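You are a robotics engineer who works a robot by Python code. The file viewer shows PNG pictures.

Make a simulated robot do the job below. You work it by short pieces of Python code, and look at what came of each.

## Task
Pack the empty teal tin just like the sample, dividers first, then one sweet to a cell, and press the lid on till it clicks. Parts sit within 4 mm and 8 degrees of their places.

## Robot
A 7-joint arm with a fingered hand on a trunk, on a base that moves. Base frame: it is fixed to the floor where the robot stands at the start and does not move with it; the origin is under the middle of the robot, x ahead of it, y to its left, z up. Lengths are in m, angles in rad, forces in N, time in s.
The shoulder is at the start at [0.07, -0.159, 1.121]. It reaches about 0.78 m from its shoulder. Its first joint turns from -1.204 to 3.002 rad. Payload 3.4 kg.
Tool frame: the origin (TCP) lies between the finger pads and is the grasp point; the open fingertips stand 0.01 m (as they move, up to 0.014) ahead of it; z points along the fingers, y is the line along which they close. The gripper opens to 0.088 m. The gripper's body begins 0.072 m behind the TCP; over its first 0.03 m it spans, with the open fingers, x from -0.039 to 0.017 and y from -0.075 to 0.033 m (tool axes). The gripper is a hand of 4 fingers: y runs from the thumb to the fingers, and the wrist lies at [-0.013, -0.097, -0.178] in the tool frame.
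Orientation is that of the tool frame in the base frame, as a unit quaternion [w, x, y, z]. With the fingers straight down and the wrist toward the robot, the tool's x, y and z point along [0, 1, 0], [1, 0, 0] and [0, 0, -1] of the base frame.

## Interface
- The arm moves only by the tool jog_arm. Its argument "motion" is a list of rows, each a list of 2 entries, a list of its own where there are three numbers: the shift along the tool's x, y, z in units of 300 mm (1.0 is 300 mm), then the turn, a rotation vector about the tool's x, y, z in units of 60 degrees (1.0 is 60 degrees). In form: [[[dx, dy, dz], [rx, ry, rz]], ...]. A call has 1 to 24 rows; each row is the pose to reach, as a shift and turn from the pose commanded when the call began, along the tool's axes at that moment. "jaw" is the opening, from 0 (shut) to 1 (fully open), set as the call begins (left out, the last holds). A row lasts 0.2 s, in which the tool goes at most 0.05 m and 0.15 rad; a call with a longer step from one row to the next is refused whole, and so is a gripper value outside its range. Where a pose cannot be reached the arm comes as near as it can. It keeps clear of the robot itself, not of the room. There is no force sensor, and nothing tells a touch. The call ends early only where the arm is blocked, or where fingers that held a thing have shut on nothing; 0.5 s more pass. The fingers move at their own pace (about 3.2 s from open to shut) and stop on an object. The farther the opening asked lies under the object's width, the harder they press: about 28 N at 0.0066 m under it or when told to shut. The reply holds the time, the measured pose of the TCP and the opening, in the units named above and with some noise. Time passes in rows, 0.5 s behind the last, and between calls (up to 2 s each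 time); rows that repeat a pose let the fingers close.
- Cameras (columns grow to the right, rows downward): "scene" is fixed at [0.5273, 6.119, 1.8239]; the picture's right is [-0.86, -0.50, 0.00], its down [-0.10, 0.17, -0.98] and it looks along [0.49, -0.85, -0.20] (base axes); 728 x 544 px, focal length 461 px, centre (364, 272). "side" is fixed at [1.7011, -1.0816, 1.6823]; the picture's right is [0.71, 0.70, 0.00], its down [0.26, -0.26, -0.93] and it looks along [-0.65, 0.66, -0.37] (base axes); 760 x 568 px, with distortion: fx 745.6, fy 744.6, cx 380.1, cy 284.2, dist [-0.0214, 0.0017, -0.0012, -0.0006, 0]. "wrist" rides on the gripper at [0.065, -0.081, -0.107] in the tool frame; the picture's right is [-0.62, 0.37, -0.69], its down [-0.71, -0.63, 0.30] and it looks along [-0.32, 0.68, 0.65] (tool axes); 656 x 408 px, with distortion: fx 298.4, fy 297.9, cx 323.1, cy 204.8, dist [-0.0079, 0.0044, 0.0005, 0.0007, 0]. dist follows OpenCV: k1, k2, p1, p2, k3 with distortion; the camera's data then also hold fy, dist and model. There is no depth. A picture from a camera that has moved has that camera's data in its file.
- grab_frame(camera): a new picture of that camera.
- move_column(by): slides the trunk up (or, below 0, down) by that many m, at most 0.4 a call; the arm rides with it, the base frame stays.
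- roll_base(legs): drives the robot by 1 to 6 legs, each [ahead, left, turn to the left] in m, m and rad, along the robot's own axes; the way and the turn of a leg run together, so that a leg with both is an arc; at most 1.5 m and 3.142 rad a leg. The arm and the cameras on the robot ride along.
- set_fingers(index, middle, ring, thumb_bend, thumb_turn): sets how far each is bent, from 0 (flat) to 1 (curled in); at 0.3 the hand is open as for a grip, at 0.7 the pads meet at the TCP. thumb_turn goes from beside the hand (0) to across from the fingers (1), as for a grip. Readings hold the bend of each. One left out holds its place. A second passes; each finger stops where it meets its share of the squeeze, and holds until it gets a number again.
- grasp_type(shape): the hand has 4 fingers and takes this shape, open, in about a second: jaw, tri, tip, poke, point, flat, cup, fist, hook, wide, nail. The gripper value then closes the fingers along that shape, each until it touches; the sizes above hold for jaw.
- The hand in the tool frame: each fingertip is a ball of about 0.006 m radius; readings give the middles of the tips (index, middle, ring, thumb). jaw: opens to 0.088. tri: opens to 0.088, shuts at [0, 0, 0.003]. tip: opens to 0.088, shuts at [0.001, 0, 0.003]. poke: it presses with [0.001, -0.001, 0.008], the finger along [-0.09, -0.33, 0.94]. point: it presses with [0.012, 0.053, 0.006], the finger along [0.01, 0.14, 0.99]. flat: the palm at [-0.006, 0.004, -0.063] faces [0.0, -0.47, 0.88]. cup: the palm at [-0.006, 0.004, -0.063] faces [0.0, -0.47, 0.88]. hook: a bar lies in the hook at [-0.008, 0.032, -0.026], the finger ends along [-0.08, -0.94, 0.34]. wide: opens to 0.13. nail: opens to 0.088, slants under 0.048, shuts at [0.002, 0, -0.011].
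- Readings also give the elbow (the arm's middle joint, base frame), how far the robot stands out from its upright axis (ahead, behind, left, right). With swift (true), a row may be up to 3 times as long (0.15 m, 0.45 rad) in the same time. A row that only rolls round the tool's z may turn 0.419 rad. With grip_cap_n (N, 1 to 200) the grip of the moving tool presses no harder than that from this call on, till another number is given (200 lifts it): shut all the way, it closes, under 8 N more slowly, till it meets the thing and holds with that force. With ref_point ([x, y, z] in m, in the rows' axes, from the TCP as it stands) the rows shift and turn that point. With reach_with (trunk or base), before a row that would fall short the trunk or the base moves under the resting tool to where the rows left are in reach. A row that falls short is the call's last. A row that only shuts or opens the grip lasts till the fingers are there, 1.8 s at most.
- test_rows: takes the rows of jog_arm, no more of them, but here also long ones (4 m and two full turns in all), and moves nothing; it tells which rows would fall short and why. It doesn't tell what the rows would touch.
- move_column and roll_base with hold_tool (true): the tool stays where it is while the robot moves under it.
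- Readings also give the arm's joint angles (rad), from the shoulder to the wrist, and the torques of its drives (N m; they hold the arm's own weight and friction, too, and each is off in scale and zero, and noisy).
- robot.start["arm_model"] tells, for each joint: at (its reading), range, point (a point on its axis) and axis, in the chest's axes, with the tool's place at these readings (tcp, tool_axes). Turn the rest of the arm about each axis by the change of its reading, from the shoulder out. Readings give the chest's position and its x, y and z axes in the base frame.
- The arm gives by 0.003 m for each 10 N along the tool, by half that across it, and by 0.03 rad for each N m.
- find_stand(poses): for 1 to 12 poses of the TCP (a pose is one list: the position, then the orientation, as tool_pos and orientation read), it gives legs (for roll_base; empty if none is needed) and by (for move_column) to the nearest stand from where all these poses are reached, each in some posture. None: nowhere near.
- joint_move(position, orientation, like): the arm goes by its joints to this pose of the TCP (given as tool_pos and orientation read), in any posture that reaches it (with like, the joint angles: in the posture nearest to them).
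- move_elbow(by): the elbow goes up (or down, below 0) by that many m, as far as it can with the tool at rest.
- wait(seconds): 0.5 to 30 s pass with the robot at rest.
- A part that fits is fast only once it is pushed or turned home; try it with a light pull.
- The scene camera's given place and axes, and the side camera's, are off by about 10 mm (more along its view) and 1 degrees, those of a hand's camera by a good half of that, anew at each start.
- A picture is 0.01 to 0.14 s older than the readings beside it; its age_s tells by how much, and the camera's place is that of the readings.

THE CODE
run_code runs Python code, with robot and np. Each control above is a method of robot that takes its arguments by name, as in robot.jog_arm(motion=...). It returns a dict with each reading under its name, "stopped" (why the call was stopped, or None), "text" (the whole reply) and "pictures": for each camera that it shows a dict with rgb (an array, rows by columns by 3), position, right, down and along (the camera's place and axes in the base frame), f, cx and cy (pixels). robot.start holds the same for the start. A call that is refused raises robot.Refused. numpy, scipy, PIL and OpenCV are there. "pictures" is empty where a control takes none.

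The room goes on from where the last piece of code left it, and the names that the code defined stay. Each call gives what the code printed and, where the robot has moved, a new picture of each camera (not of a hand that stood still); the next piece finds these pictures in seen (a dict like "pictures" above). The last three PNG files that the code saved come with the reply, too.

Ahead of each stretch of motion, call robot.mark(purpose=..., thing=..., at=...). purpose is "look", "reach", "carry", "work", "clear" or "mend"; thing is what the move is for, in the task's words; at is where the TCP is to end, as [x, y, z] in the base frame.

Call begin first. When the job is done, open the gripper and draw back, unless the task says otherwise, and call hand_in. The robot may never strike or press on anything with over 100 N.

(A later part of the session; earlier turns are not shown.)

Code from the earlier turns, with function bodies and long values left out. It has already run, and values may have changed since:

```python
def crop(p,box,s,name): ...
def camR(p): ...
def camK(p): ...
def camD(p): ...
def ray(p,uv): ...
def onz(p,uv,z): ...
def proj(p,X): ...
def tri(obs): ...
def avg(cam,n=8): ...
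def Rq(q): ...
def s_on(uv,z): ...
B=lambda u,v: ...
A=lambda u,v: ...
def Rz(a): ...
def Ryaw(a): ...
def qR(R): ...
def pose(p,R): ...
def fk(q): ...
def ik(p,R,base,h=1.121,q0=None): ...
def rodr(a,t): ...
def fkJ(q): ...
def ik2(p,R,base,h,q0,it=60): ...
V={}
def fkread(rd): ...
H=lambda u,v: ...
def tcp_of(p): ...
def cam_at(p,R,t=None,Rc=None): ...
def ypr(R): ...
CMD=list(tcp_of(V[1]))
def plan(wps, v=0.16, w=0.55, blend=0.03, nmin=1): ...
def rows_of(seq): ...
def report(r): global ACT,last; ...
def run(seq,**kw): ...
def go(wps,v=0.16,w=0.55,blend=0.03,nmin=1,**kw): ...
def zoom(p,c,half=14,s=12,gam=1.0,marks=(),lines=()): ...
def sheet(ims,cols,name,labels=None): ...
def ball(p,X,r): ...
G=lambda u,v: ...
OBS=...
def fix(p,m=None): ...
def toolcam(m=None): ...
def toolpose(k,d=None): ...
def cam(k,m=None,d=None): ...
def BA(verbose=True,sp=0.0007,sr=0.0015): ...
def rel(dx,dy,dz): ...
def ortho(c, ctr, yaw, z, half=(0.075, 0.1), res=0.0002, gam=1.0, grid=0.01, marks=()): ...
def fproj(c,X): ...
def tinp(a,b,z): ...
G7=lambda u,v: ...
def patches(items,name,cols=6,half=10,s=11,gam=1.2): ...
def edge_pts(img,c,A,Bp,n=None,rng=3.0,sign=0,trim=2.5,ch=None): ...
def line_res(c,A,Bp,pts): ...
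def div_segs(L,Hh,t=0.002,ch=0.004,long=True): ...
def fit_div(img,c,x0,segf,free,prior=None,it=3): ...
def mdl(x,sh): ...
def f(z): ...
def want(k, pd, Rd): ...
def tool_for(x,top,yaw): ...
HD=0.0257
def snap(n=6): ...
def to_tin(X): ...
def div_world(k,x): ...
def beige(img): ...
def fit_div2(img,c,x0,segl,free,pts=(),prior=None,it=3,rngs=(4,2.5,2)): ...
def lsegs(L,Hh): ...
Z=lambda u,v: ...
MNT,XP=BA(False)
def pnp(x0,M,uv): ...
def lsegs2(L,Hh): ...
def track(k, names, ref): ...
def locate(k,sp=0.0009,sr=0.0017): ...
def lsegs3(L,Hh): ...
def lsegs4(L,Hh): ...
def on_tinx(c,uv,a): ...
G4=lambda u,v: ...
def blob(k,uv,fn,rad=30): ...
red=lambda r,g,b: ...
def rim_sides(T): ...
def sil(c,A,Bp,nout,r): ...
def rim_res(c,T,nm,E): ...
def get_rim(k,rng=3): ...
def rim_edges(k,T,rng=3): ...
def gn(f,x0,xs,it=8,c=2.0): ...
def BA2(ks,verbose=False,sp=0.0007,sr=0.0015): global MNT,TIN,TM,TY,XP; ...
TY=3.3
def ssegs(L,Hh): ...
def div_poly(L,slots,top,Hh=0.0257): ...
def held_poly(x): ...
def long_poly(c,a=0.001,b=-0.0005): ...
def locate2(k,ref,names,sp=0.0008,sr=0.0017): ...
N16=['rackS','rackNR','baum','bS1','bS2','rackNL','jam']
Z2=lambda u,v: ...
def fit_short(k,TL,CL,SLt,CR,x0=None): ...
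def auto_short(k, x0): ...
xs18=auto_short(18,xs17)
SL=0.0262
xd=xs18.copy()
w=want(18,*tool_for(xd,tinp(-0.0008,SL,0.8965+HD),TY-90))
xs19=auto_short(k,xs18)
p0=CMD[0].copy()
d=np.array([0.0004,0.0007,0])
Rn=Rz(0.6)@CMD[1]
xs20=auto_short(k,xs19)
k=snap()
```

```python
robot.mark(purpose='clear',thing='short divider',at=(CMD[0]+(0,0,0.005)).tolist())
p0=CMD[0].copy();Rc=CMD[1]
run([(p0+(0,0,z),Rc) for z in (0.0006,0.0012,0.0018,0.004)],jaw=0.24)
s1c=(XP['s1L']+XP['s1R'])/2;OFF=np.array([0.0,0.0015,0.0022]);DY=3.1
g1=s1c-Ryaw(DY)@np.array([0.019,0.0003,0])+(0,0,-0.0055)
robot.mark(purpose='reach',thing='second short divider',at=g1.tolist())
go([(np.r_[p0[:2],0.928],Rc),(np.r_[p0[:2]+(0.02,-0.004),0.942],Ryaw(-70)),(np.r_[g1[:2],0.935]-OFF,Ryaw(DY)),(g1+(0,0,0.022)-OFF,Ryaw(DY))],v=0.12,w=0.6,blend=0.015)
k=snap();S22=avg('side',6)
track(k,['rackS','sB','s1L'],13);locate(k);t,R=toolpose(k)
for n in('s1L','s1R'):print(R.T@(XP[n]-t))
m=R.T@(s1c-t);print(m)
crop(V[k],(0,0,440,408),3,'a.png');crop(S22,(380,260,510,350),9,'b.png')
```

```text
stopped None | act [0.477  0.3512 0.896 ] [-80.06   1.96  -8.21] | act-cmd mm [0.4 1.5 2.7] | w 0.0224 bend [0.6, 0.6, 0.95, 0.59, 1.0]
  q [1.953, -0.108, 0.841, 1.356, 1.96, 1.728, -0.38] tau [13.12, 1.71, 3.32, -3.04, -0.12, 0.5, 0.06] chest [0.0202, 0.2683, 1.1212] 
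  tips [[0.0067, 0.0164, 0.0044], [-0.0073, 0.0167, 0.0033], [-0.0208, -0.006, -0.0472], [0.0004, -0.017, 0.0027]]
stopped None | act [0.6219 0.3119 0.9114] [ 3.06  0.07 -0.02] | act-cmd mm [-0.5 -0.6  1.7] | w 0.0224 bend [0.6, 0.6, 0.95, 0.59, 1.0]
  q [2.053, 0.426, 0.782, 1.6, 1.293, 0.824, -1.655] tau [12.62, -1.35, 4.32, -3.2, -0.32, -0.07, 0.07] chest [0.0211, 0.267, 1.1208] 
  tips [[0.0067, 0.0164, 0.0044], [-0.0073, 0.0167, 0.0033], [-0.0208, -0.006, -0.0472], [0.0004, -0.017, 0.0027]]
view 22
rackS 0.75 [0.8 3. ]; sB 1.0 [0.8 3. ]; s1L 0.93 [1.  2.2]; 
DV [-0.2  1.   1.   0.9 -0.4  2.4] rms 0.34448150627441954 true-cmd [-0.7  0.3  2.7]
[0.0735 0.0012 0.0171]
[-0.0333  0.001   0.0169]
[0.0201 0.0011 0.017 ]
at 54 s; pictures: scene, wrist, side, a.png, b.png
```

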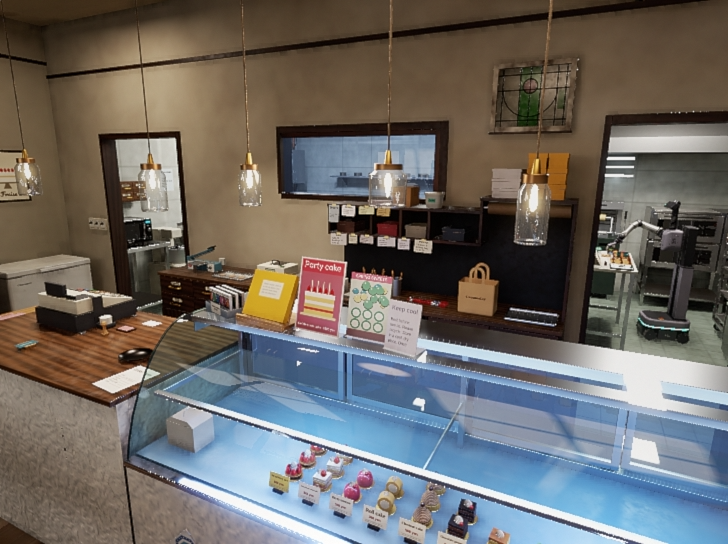

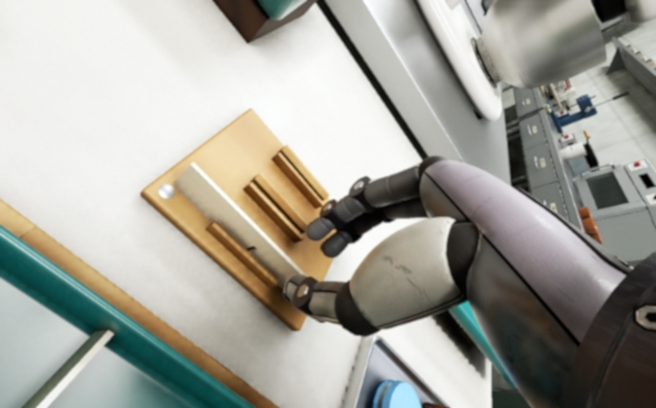

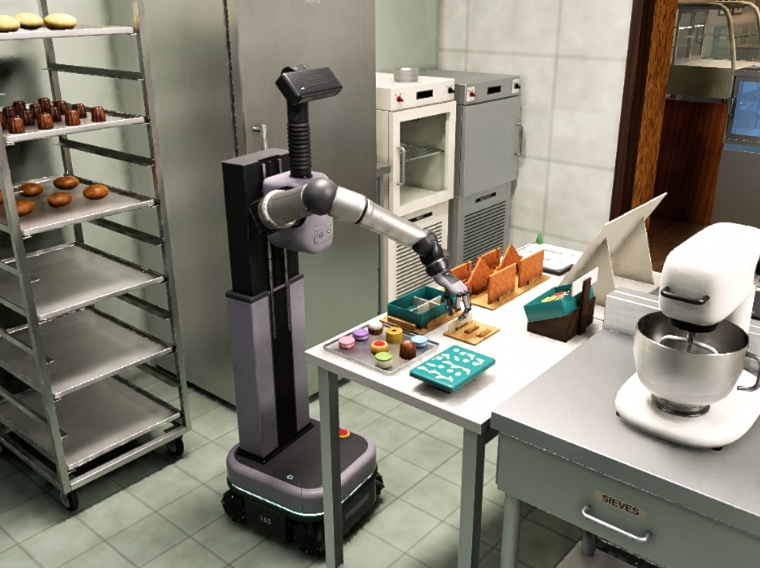

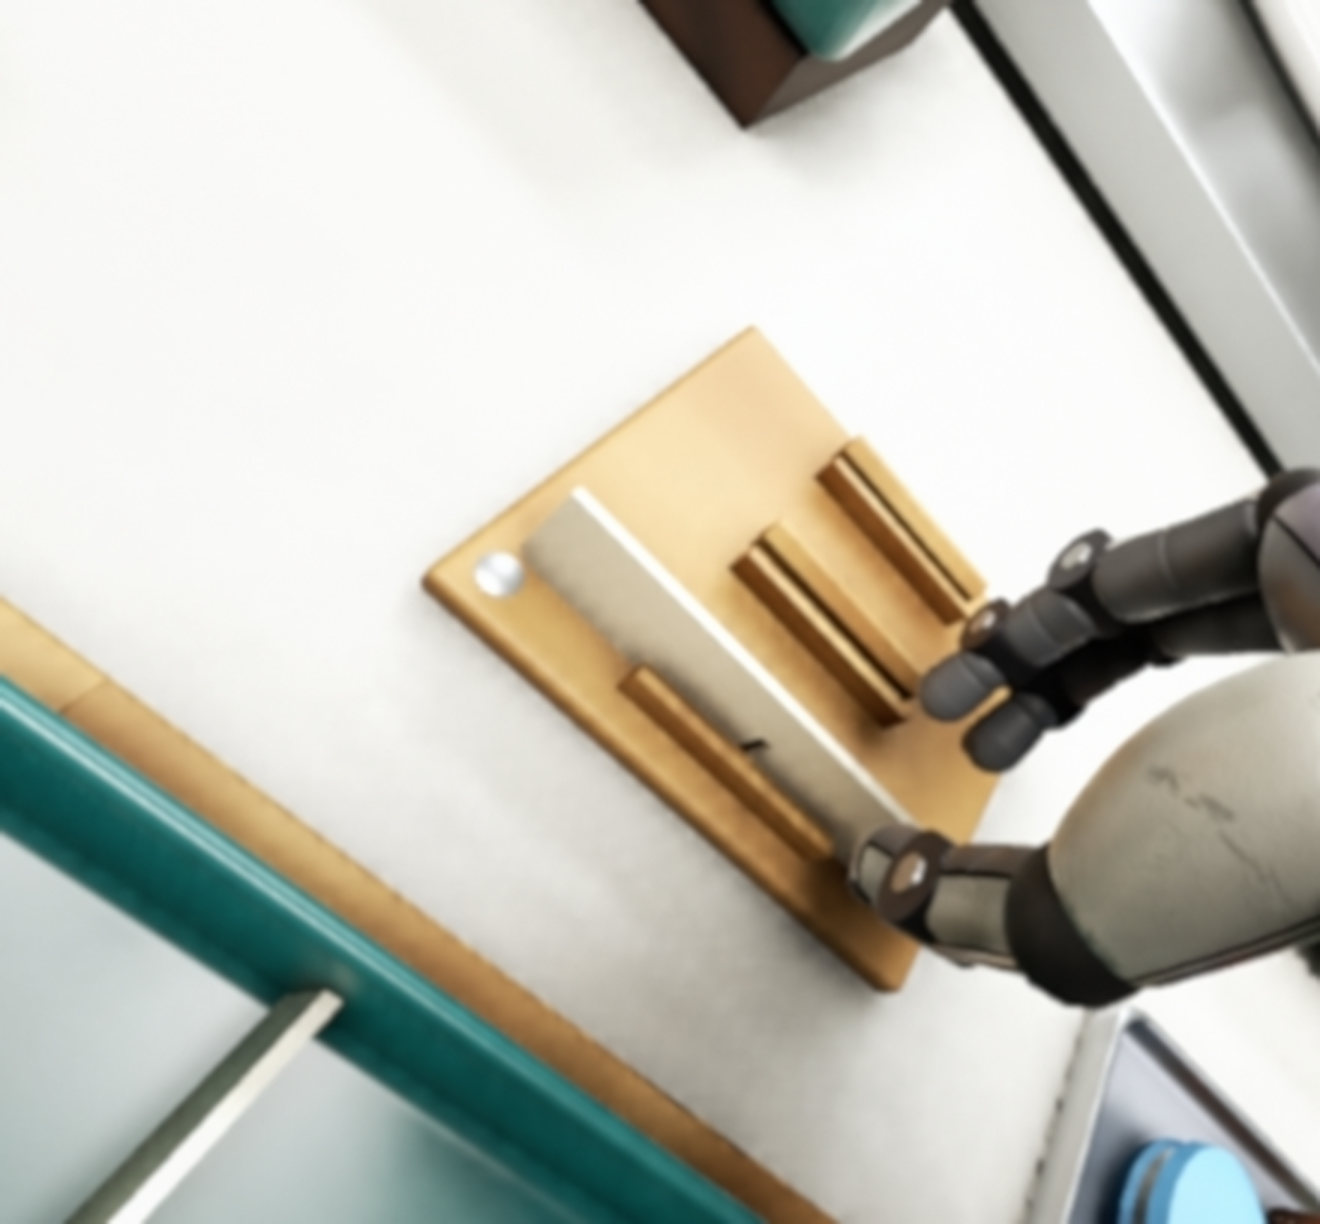

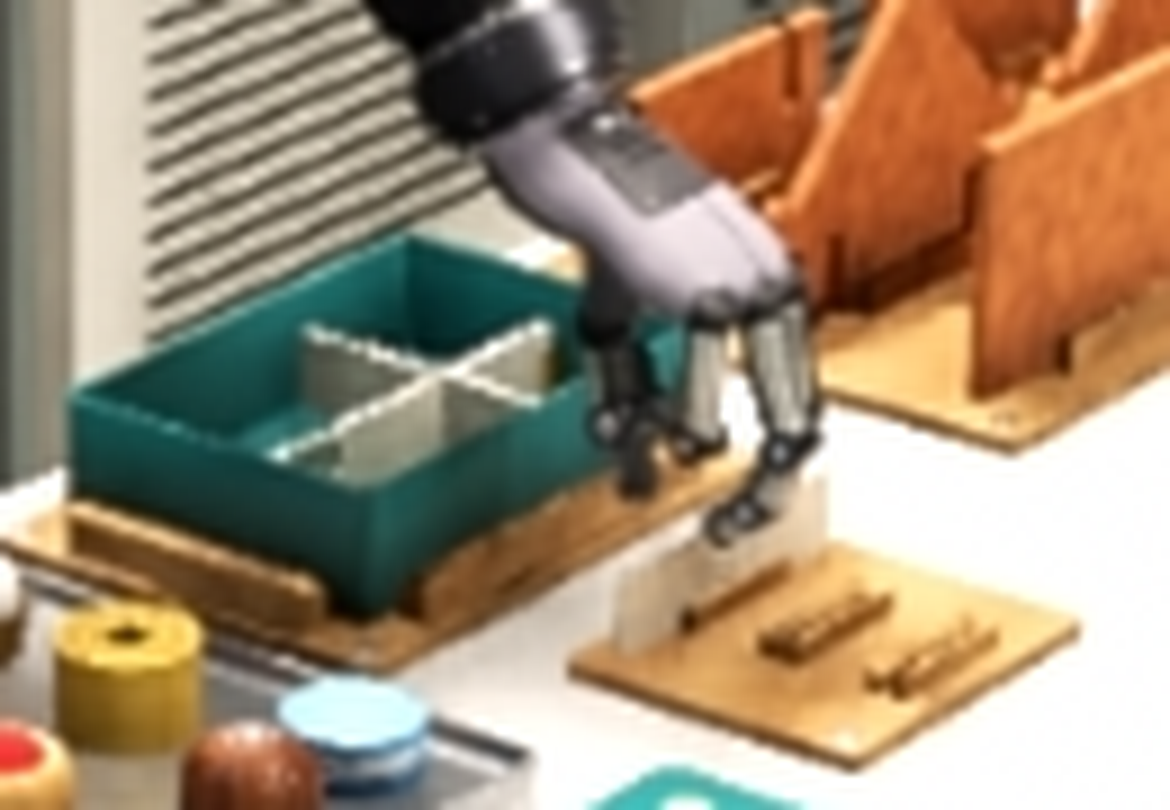

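```python
run(plan([(rel(0.0,m[1]-0.0005,m[2]+0.005),CMD[1])],v=0.05))
r=run([tuple(CMD)],jaw=0.0,grip_cap_n=14)
k=snap(2)
assert r['fingertips'][0][1]-r['fingertips'][3][1]>0.0065
SR=-0.0292
robot.mark(purpose='carry',thing='second short divider',at=tinp(-0.019,SR,0.893).tolist())
OFF2=np.array([0.0003,0.0027,0.0021]);p0=CMD[0].copy()
pe,Re=tool_for(np.array([0.019,0.002,-0.0045,0.11,0.015,0.02]),tinp(-0.001,SR,0.919+HD),TY-90)
go([(p0+(0,0,0.045),CMD[1]),(p0+(-0.015,0.0,0.066),Ryaw(-12)),(pe+(0.02,0,0.01)-OFF2,Rz(10)@Re),(pe-OFF2,Re)],v=0.12,w=0.6,blend=0.015)
k=snap();S24=avg('side',6)
crop(V[k],(40,0,480,408),3,'a.png');crop(S24,(370,240,490,340),9,'b.png')
```

```text
stopped None | act [0.6218 0.3136 0.8902] [ 3.07 -0.04 -0.04] | act-cmd mm [-1.2  1.   2.5] | w 0.0224 bend [0.6, 0.6, 0.95, 0.59, 1.0]
  q [2.009, 0.407, 0.766, 1.583, 1.244, 0.799, -1.606] tau [12.8, -1.21, 4.33, -3.49, -0.33, -0.07, 0.07] chest [0.0211, 0.2671, 1.1208] 
  tips [[0.0067, 0.0164, 0.0044], [-0.0073, 0.0167, 0.0033], [-0.0208, -0.006, -0.0472], [0.0004, -0.017, 0.0027]]
stopped None | act [0.6216 0.3134 0.8904] [ 3.09 -0.06 -0.02] | act-cmd mm [-1.4  0.9  2.7] | w 0.0001 bend [0.7, 0.71, 0.97, 0.7, 1.0]
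  q [2.009, 0.407, 0.764, 1.585, 1.243, 0.799, -1.604] tau [13.47, -0.59, 4.54, -3.04, -0.22, 0.04, 0.03] chest [0.0212, 0.2671, 1.1208] 
  tips [[0.0083, 0.0039, 0.0043], [-0.0074, 0.0041, 0.0028], [-0.021, -0.0055, -0.0493], [-0.0004, -0.0048, 0.0017]]
view 23
stopped None | act [0.48   0.2958 0.9391] [-85.36   0.38  -6.25] | act-cmd mm [0.2 1.7 0.9] | w 0.0001 bend [0.7, 0.71, 1.0, 0.7, 1.0]
  q [2.126, 0.086, 0.82, 1.588, 1.995, 1.7, -0.318] tau [12.05, 1.11, 3.41, -3.7, -0.13, 0.56, -0.01] chest [0.0208, 0.2674, 1.1208] 
  tips [[0.0054, 0.0029, 0.0033], [-0.0086, 0.0035, 0.0031], [-0.0209, -0.0039, -0.0555], [-0.0008, -0.0054, 0.0018]]
view 24
at 61 s; pictures: scene, wrist, side, a.png, b.png
```

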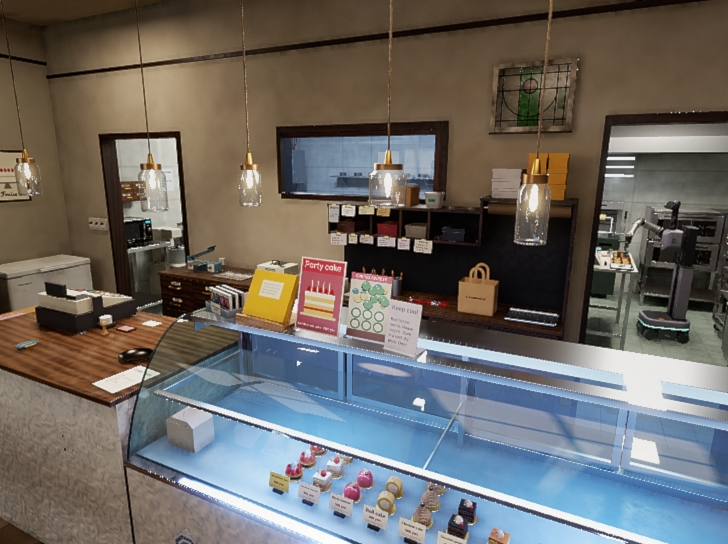

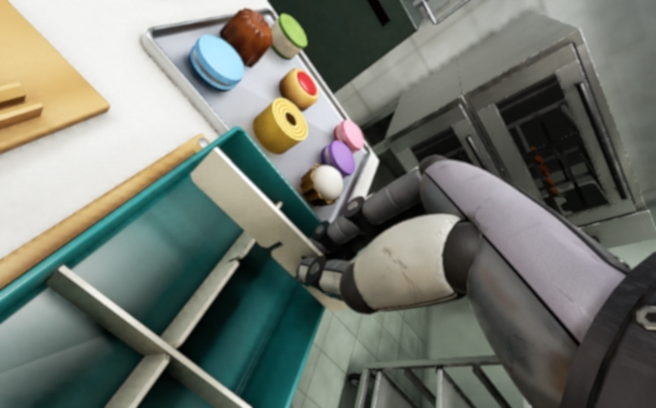

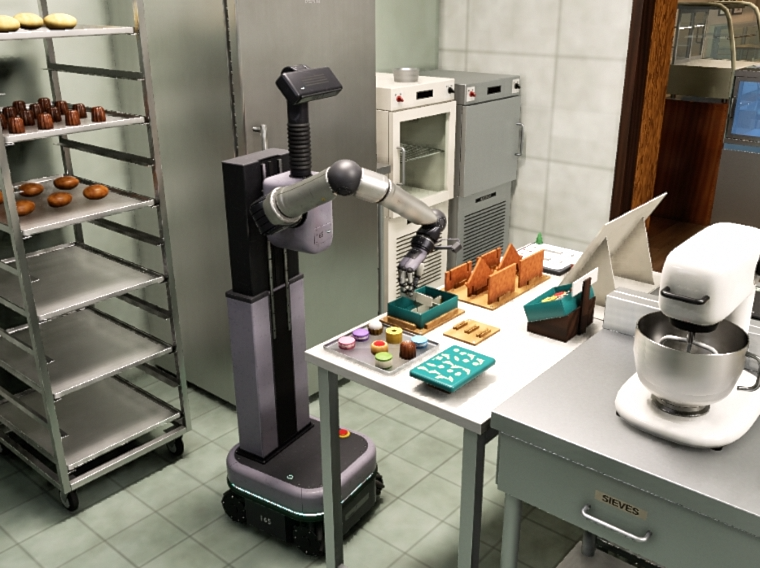

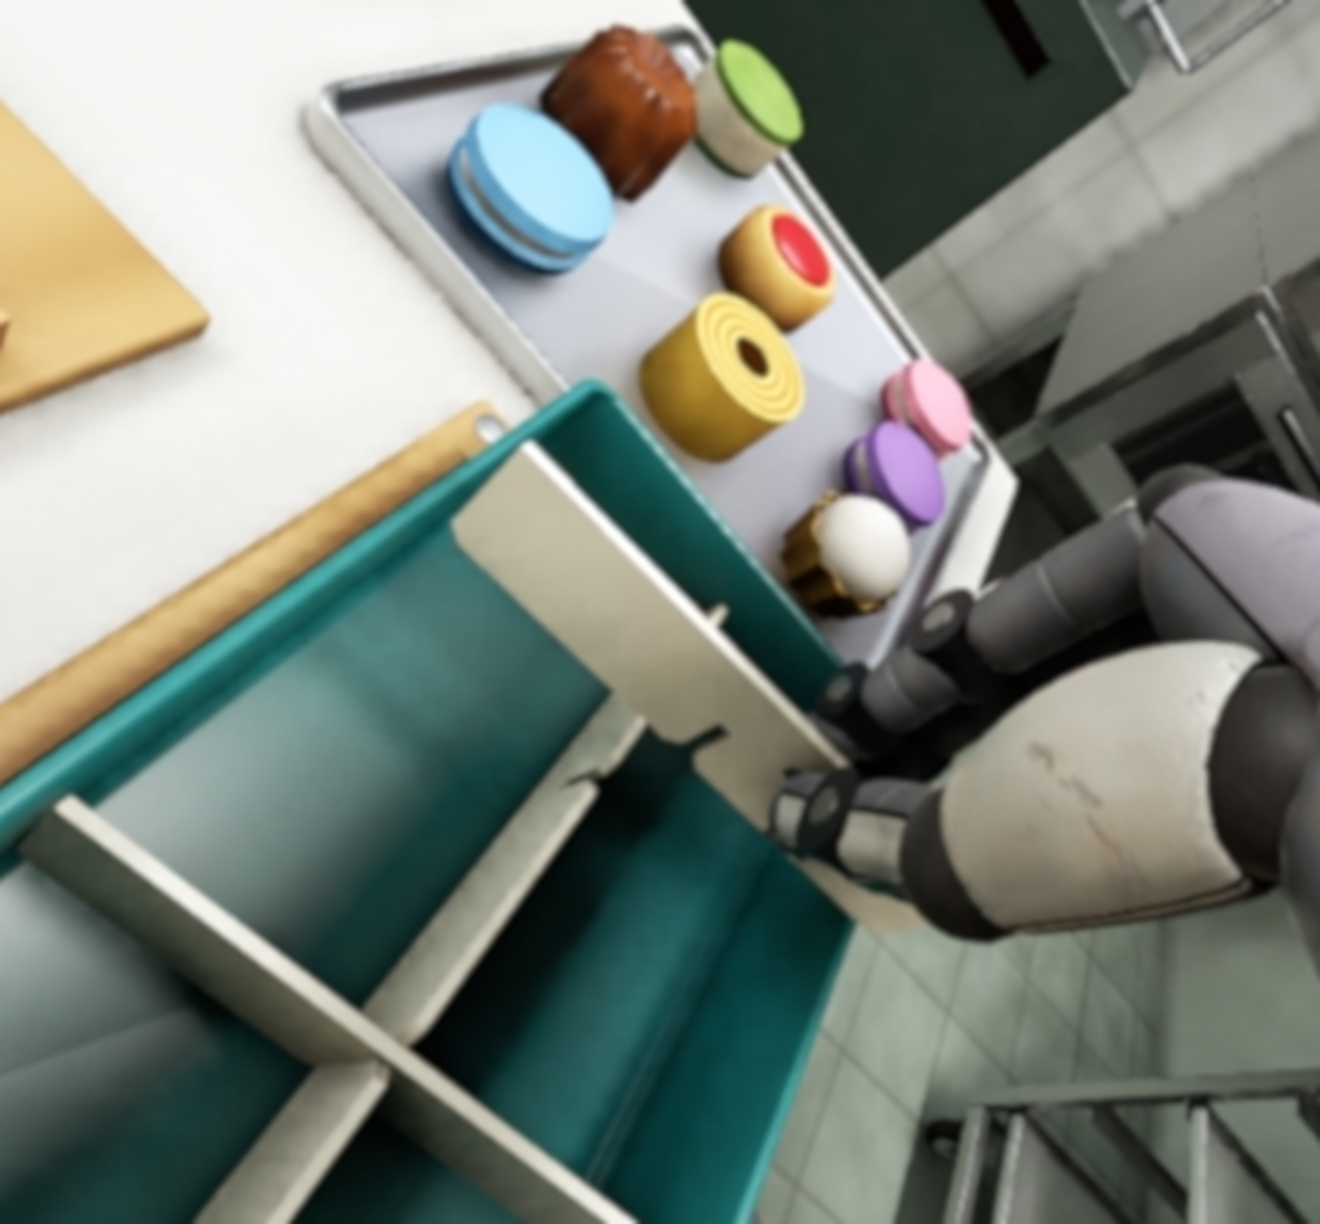

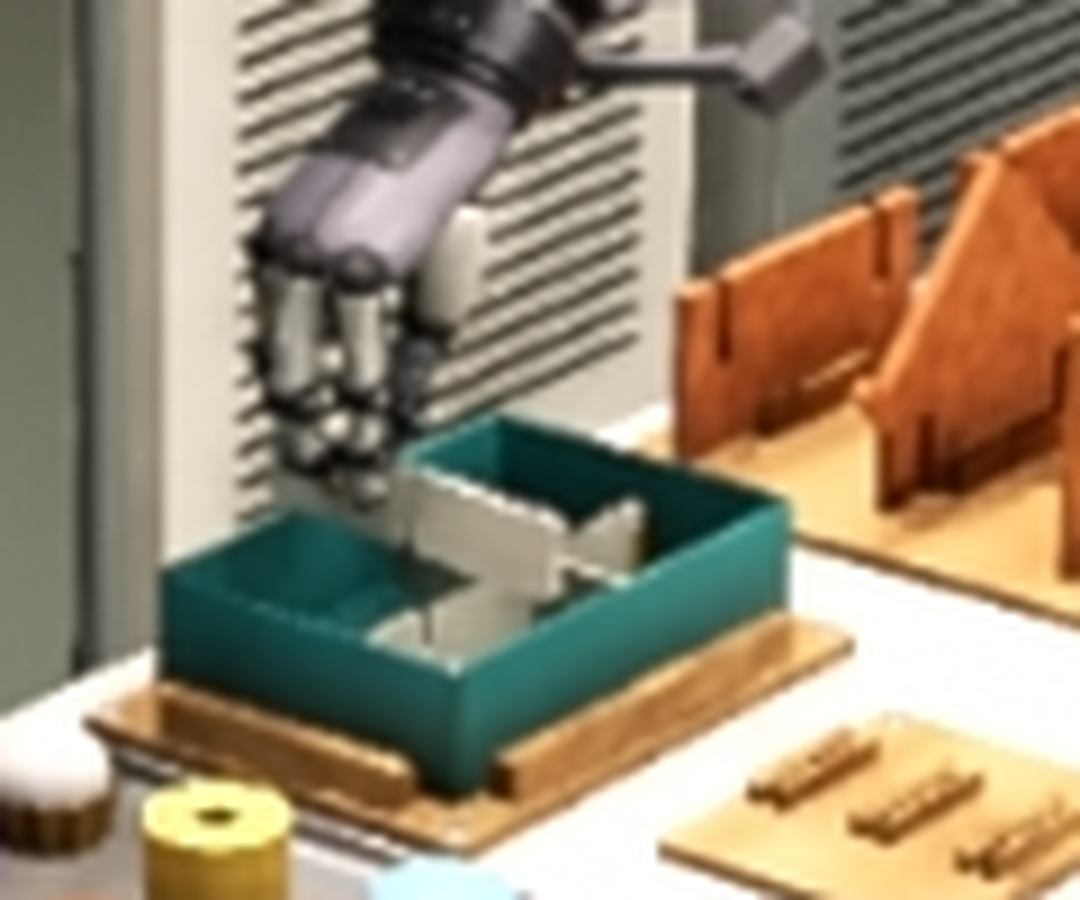

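```python
OBS['jam'][24]=blob(24,G4(803,250),red)[0]
locate2(24,16,['rackNR','baum','bS1'])
xs24=fit_short(24,G4(523,446),G4(451,523),G4(726,731),G4(882,935))
c=cam(24)
print('long end',to_tin(onz(c,G4(722,605),0.8985)),'slotR',to_tin(onz(c,G4(599,779),0.8955)),'cross',to_tin(onz(c,G4(396,1054),0.8985)),'s2 far end',to_tin(onz(c,G4(62,800),0.8985)),to_tin(onz(c,G4(610,1212),0.8985)))
zoom(V[24],(250,250),(115,125),5,0.9,[],[held_poly(xs24),long_poly(c,0.0004,-0.0005)]).save('a.png')
```

```text
rackNR 1.0 [0.4 2.2]; baum 0.95 [-0.2  1.2]; bS1 0.77 [-0.2  1.6]; 
DV [ 0.5  0.2  0.1  0.7  0.  -0.1] rms 0.36428806723619367 true-cmd [0.7 1.9 0.9]
DV [ 0.9  0.3  0.3  0.7  1.2 -1.2] true-cmd [1.  2.  1.2] {'far': (12, -0.08), 'near': (46, -0.05)}
res [(69, 0.01, 0.13), (13, 0.11, 0.12), (34, -0.03, 0.05), (32, 0.04, 0.19)] [array([-1.,  0.]), array([-0.4, -1.1]), array([-0.7, -0.3]), array([1., 0.])] sd [0.0001 0.0004 0.0005 0.0049 0.0066 0.0048]
[ 0.018   0.001  -0.0046  0.1137 -0.0332  0.0078  0.1072  0.0257]
[[ 0.0522 -0.0284  0.9411]
 [-0.0549 -0.0296  0.9464]
 [ 0.0509 -0.0282  0.9154]
 [-0.0562 -0.0295  0.9207]]
long end [ 0.0008 -0.0818  0.8985] slotR [-0.001  -0.0281  0.8955] cross [0.0002 0.028  0.8985] s2 far end [0.0535 0.028  0.8985] [-0.043   0.0275  0.8985]
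at 61 s; pictures: a.png
```

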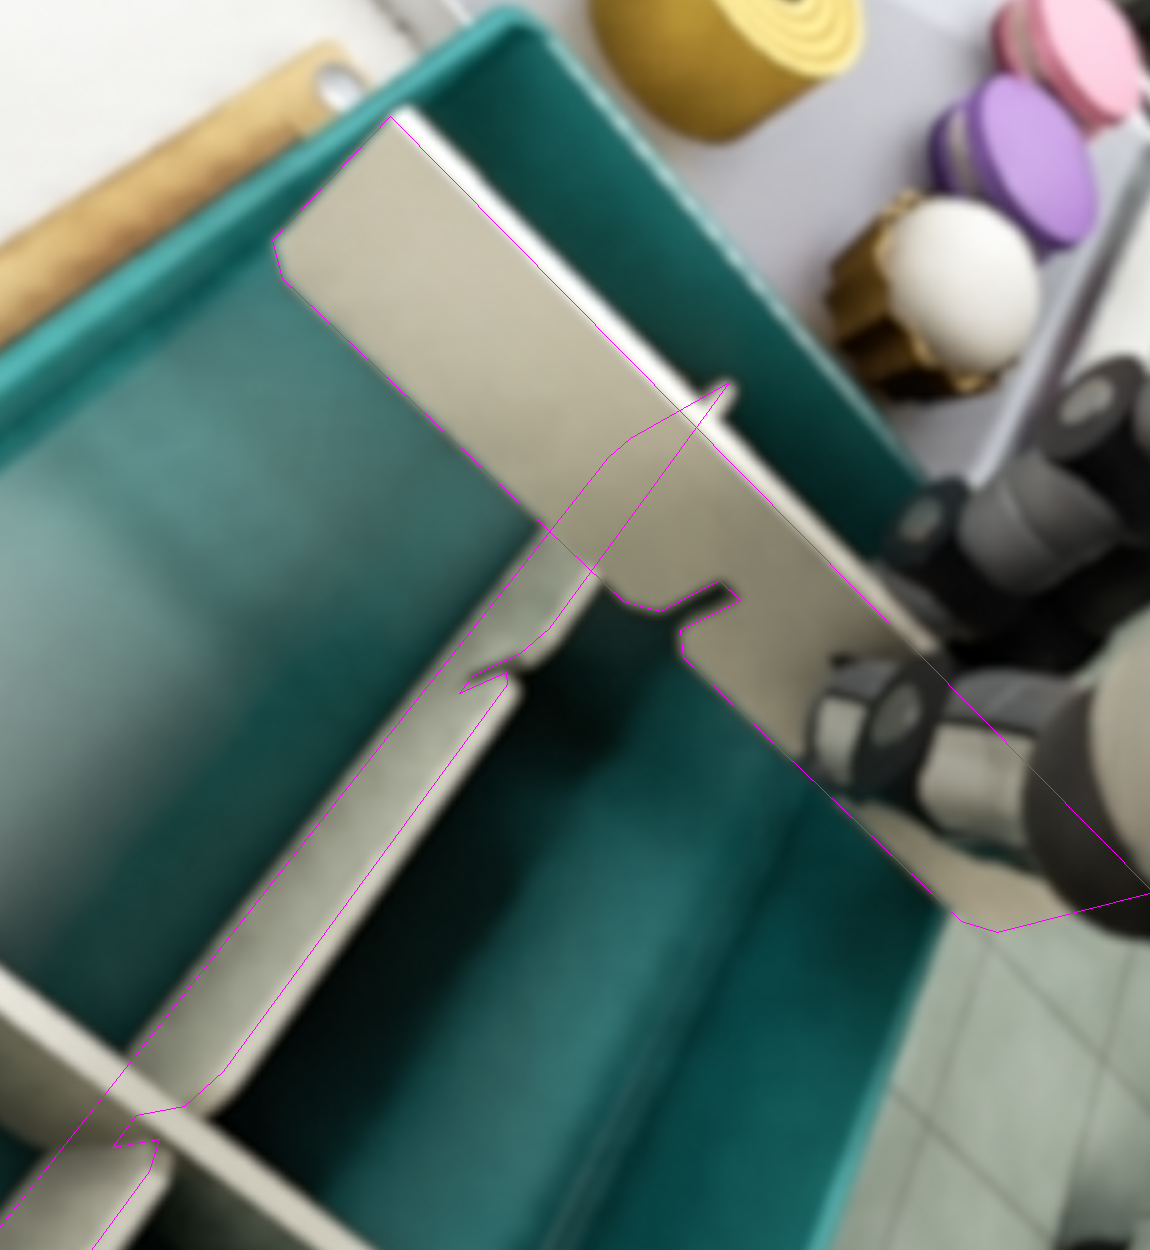

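```python
SR=-0.0283
xd=xs24.copy();xd[4]=-0.024
w=want(24,*tool_for(xd,tinp(-0.0007,SR,0.9125+HD),TY-90));print((w[0]-CMD[0])*1e3,ypr(w[1]))
go([w],v=0.012,w=0.1)
k=snap();OBS['jam'][k]=blob(k,proj(cam(k),XP['jam']),red)[0];locate2(k,24,['rackNR','baum'])
xs25=auto_short(k,xs24)
zoom(V[k],(250,250),(115,125),5,0.9,[],[held_poly(xs25),long_poly(cam(k),0.0004,-0.0005)]).save('a.png')
```

```text
[ 0.7998  0.9316 -6.2838] [-86.4561  -1.801   -6.5616]
stopped None | act [0.48   0.296  0.9349] [-86.52  -1.52  -6.43] | act-cmd mm [-0.7  0.9  3. ] | w 0.0001 bend [0.7, 0.71, 1.0, 0.7, 1.0]
  q [2.121, 0.072, 0.813, 1.593, 1.986, 1.686, -0.269] tau [11.72, 0.59, 3.32, -3.58, -0.18, 0.53, -0.02] chest [0.0208, 0.2674, 1.1208] 
  tips [[0.0054, 0.0029, 0.0033], [-0.0086, 0.0035, 0.0031], [-0.0209, -0.0039, -0.0555], [-0.0008, -0.0054, 0.0018]]
view 25
rackNR 1.0 [4.  0.8]; baum 0.99 [2.  0.2]; 
DV [ 0.8  0.2 -1.   1.1  0.2  0.4] rms 0.3187984956391623 true-cmd [0.2 1.2 2. ]
DV [ 0.8  0.3 -1.   0.5  0.2 -0. ] true-cmd [0.2 1.2 2. ] {'near': (44, -0.01)}
res [(69, -0.0, 0.1), (13, -0.01, 0.04), (34, -0.04, 0.03), (33, 0.03, 0.29), (3, -0.02, 0.27)] [] sd [0.0001 0.0003 0.0004 0.0047 0.0072 0.0053]
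[ 0.0178  0.0011 -0.0042  0.1202 -0.0297 -0.0116  0.1072  0.0257] pinch [-0.0175 -0.0004  0.0079]
[[ 0.0518 -0.0283  0.938 ]
 [-0.0553 -0.03    0.9392]
 [ 0.0515 -0.0281  0.9123]
 [-0.0556 -0.0298  0.9135]]
at 63 s; pictures: scene, wrist, side, a.png
```

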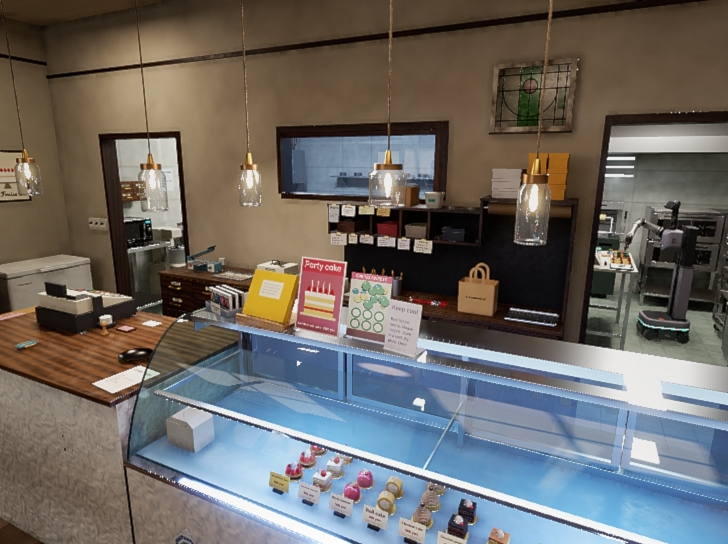

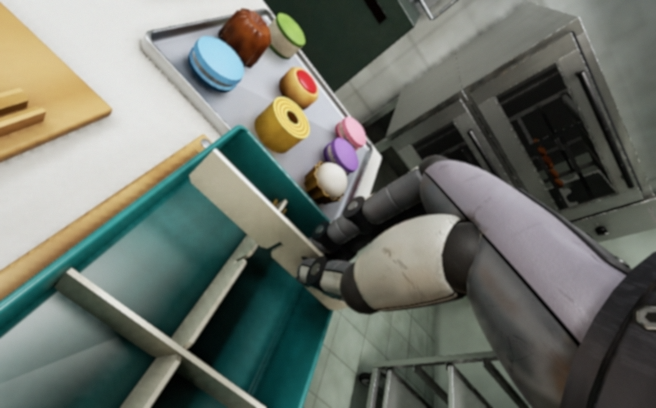

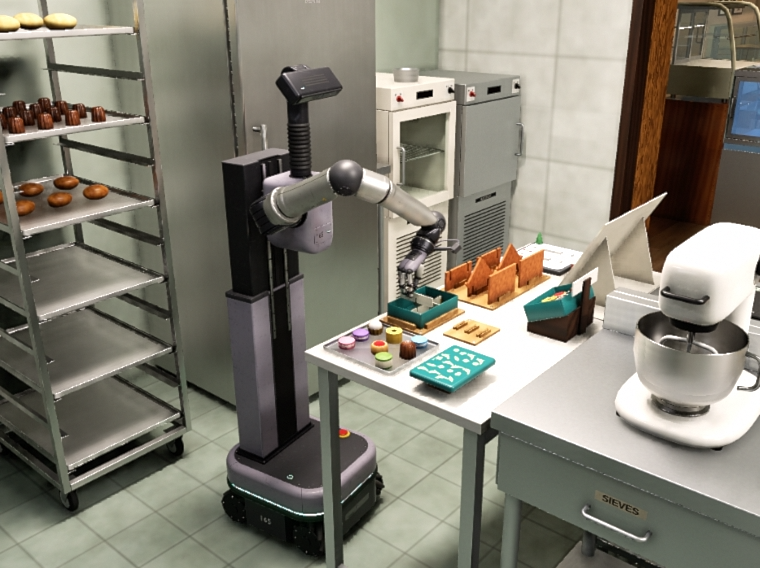

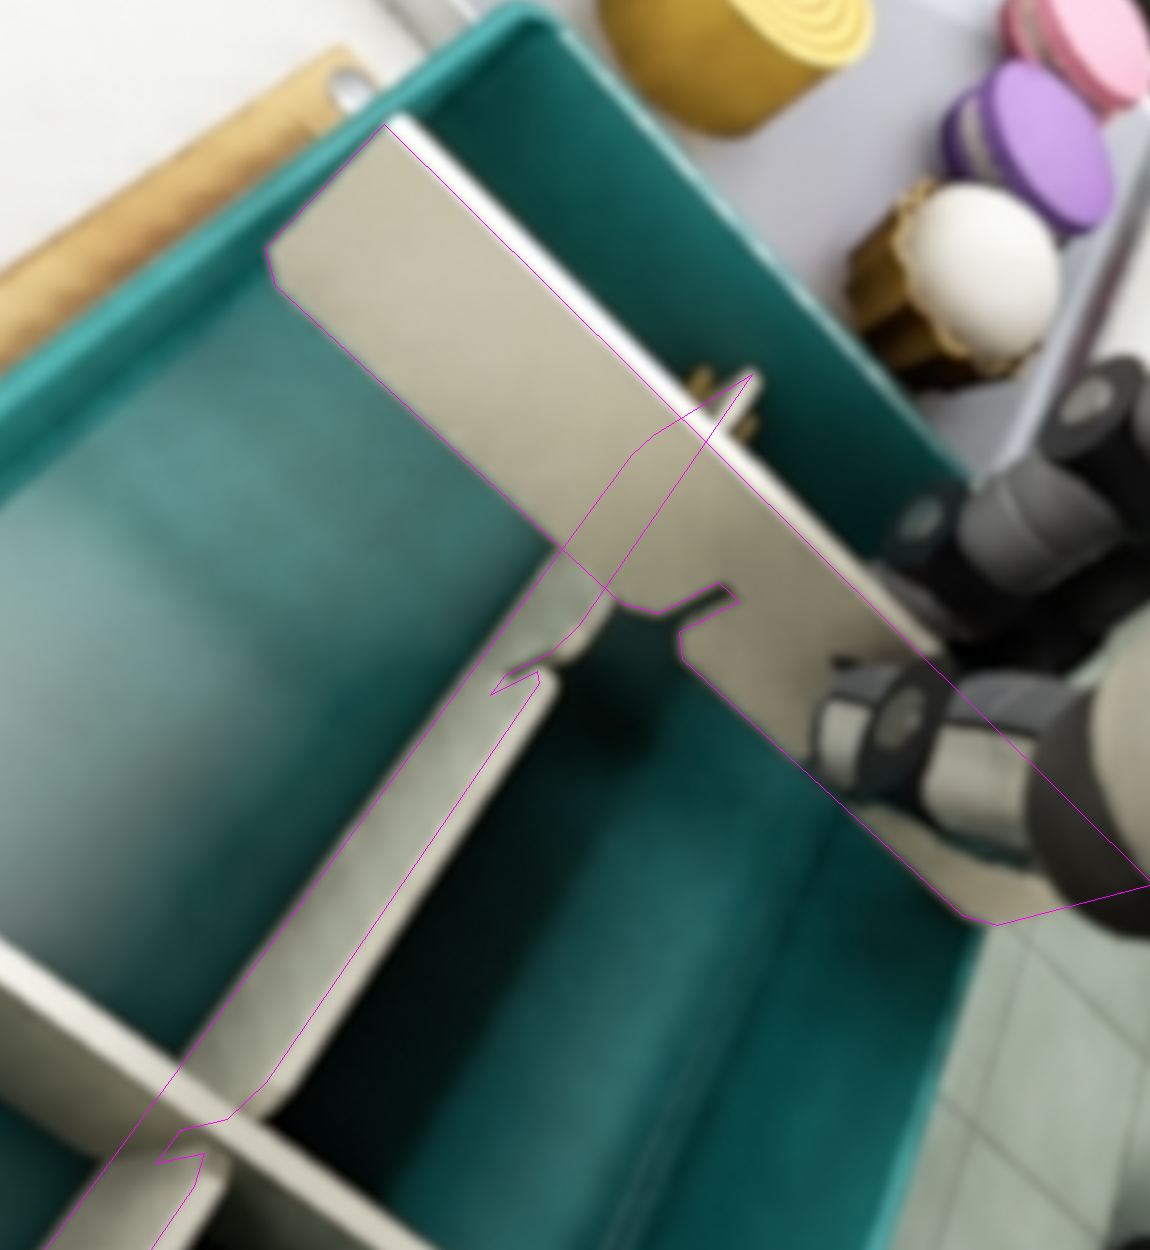

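```python
p0=CMD[0].copy();d=np.array([0.0011,0.0002,0]);Rn=Rz(-0.4)@CMD[1]
go([(p0+d-(0,0,0.001),Rn),(p0+d-(0,0,0.0165),Rn)],v=0.018,blend=0.001)
k=snap();OBS['jam'][k]=blob(k,proj(cam(k),XP['jam']),red)[0];locate2(k,24,['rackNR','baum'])
xs26=auto_short(k,xs25)
zoom(V[k],(250,250),(115,125),5,0.9,[],[held_poly(xs26),long_poly(cam(k),0.0004,-0.0005)]).save('a.png')
```

```text
stopped None | act [0.4831 0.2978 0.9174] [-86.48  -1.65  -6.44] | act-cmd mm [1.3 2.6 2. ] | w 0.0001 bend [0.7, 0.71, 1.0, 0.7, 1.0]
  q [2.084, 0.059, 0.798, 1.58, 1.969, 1.662, -0.257] tau [11.85, 0.45, 3.29, -3.52, -0.2, 0.44, 0.07] chest [0.0208, 0.2674, 1.1208] 
  tips [[0.0054, 0.0029, 0.0033], [-0.0086, 0.0035, 0.0031], [-0.0209, -0.0039, -0.0555], [-0.0019, -0.0061, 0.0025]]
view 26
rackNR 1.0 [-0.2 -0.4]; baum 0.99 [-0.2 -0.2]; 
DV [-0.5  0.2  0.1  0.3  0.3 -0.4] rms 0.32216803150577333 true-cmd [0.9 2.8 2.1]
DV [-0.4  0.2  0.  -0.   0.3 -0.5] true-cmd [0.9 2.7 2. ] {'near': (45, -0.01)}
res [(69, -0.0, 0.11), (13, 0.0, 0.19), (34, -0.04, 0.03), (33, 0.02, 0.22), (3, -0.02, 0.05)] [] sd [0.0001 0.0003 0.0004 0.0047 0.0075 0.0055]
[ 0.0176  0.0008 -0.0045  0.1196 -0.0342 -0.0169  0.1072  0.0257] pinch [-0.0174 -0.0001  0.0081]
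[[ 0.0536 -0.0261  0.9216]
 [-0.0536 -0.0283  0.9231]
 [ 0.0532 -0.0259  0.8959]
 [-0.0539 -0.0282  0.8974]]
at 65 s; pictures: scene, wrist, side, a.png
```

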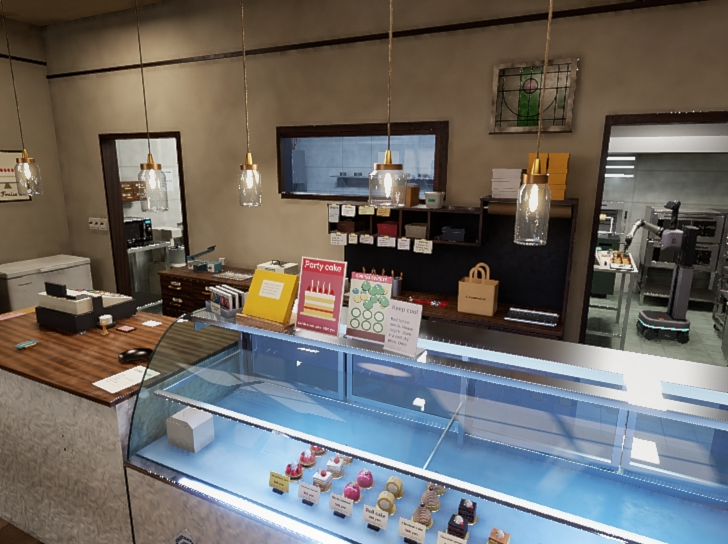

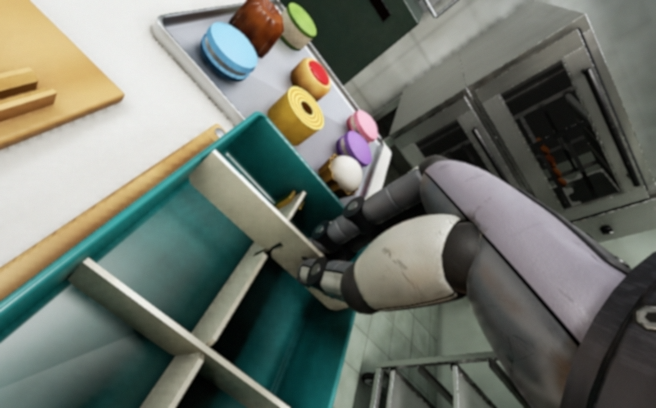

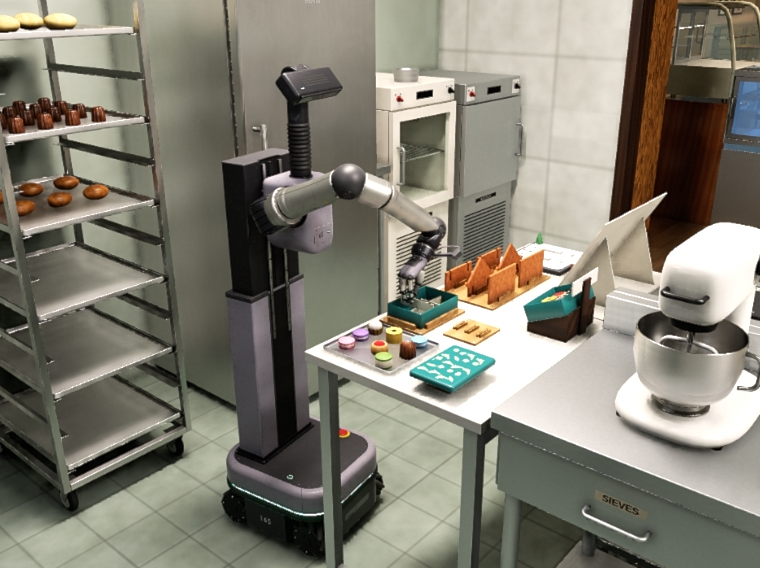

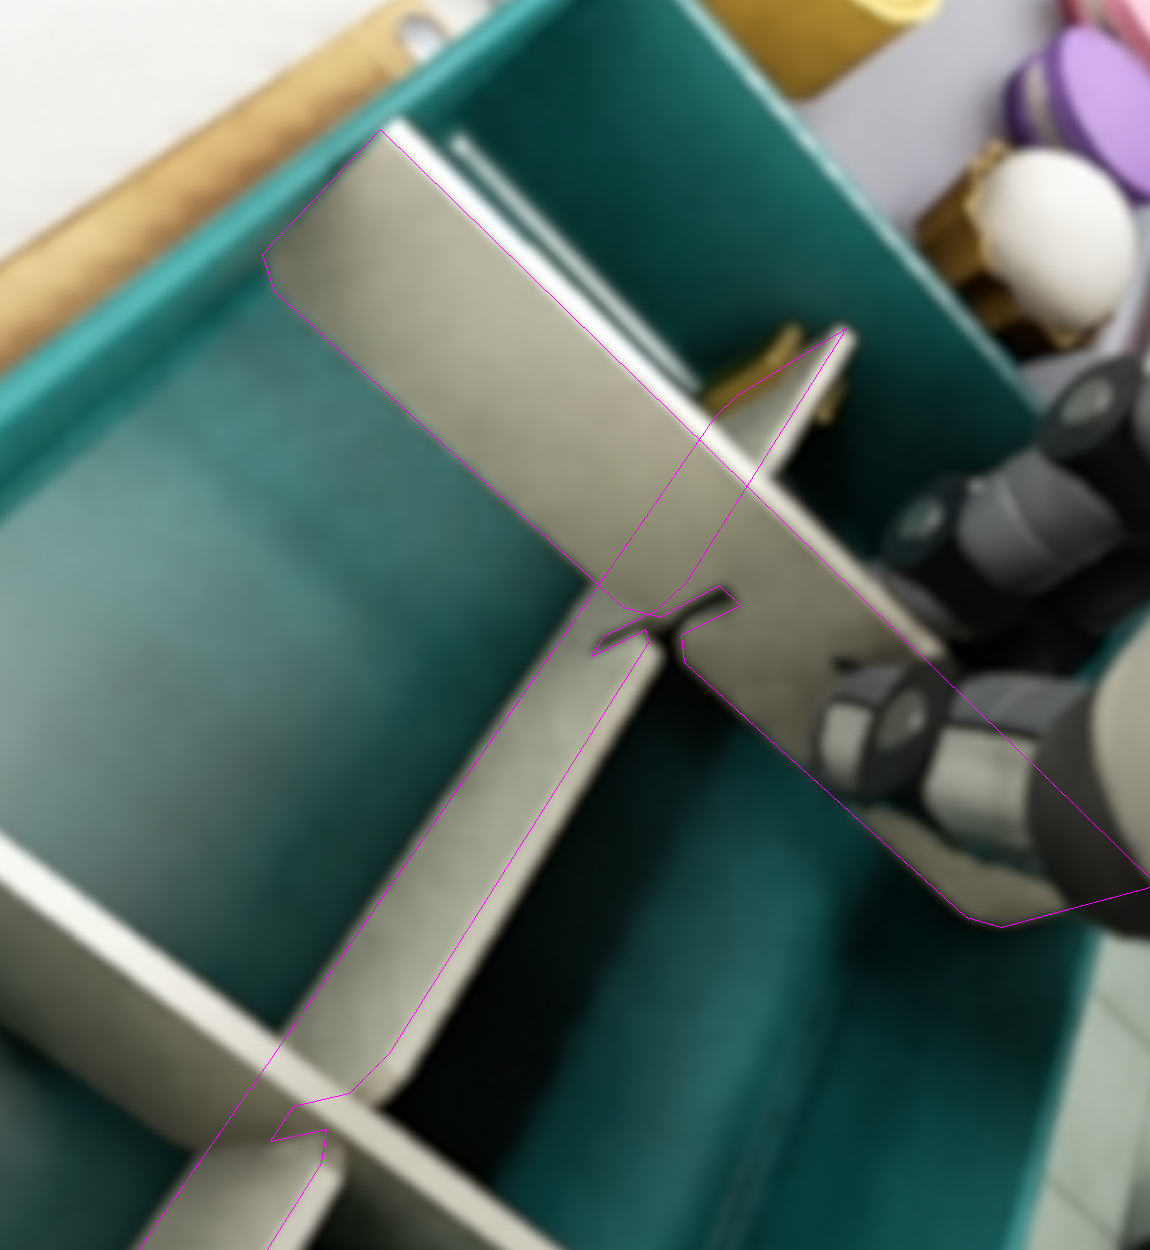

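```python
p0=CMD[0].copy();d=np.array([-0.0003,-0.0012,0]);Rn=Rz(-0.7)@CMD[1]
go([(p0+d-(0,0,0.001),Rn),(p0+d-(0,0,0.012),Rn)],v=0.016,blend=0.001)
k=snap();OBS['jam'][k]=blob(k,proj(cam(k),XP['jam']),red)[0];locate2(k,24,['rackNR','baum'])
xs27=auto_short(k,xs26);e=toolpose(k)[0]-CMD[0]
if abs(xs27[4]-xs26[4])<0.04 and abs(xs27[2]-xs26[2])<0.0015 and e[2]<0.0033:
    robot.mark(purpose='work',thing='second short divider',at=(CMD[0]-(0,0,0.012)).tolist())
    dz=div_world(k,xs27)[:2,2].mean()-0.8975+0.001;print(dz)
    go([(CMD[0]+(0,0,-dz),CMD[1])],v=0.016)
    k=snap();OBS['jam'][k]=blob(k,proj(cam(k),XP['jam']),red)[0];locate2(k,24,['rackNR','baum'])
zoom(V[k],(250,250),(115,125),5,0.9,[],[long_poly(cam(k),0.0004,-0.0005)]).save('a.png')
```

```text
stopped None | act [0.4826 0.2947 0.9046] [-87.42  -1.46  -6.44] | act-cmd mm [1.2 0.7 1.1] | w 0.0001 bend [0.7, 0.71, 1.0, 0.7, 1.0]
  q [2.056, 0.052, 0.785, 1.569, 1.965, 1.646, -0.239] tau [11.93, 0.39, 3.26, -3.46, -0.13, 0.44, 0.08] chest [0.0209, 0.2675, 1.1208] 
  tips [[0.0054, 0.0029, 0.0033], [-0.0086, 0.0035, 0.0031], [-0.0209, -0.0039, -0.0555], [-0.0019, -0.0061, 0.0025]]
view 27
rackNR 1.0 [ 2.8 -0.4]; baum 0.99 [ 0.2 -0.4]; 
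DV [-0.2  1.8  0.3  0.   0.2 -0.1] rms 0.34182241174538674 true-cmd [1.  2.5 1.4]
DV [-0.2  1.7  0.4  0.3  0.3  0.2] true-cmd [1.  2.4 1.5] {'near': (23, -0.01)}
res [(69, -0.0, 0.07), (13, -0.02, 0.13), (34, -0.0, 0.05), (33, 0.05, 0.32), (3, 0.05, 0.1)] [] sd [0.0001 0.0004 0.0005 0.0049 0.0079 0.0058]
[ 0.0176  0.0014 -0.0036  0.1286 -0.0456 -0.0153  0.1072  0.0257] pinch [-0.0172 -0.0007  0.0075]
[[ 0.0532 -0.0295  0.9076]
 [-0.054  -0.0299  0.9105]
 [ 0.0525 -0.0291  0.882 ]
 [-0.0546 -0.0295  0.8848]]
0.012551971297406816
stopped None | act [0.4817 0.2962 0.8929] [-87.51  -1.55  -6.31] | act-cmd mm [0.2 2.2 2.1] | w 0.0001 bend [0.7, 0.71, 1.0, 0.7, 1.0]
  q [2.028, 0.042, 0.775, 1.56, 1.955, 1.628, -0.225] tau [11.26, 0.29, 3.23, -3.16, 0.03, 0.33, -0.03] chest [0.0206, 0.2674, 1.1208] 
  tips [[0.0054, 0.0029, 0.0033], [-0.0086, 0.0035, 0.0031], [-0.0209, -0.0039, -0.0555], [-0.0019, -0.0061, 0.0025]]
view 28
rackNR 1.0 [ 2.8 -0.6]; baum 0.97 [ 0.4 -0.4]; 
DV [-0.2  1.7  0.2 -0.6  0.4  0.6] rms 0.23104153685448037 true-cmd [0.  3.9 2.2]
DV [-0.1  1.4 -0.1 -1.   0.6  0.3] true-cmd [0.2 3.6 2. ] {'near': (33, -0.01), 'right': (6, 0.3)}
at 68 s; pictures: scene, wrist, side, a.png
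```

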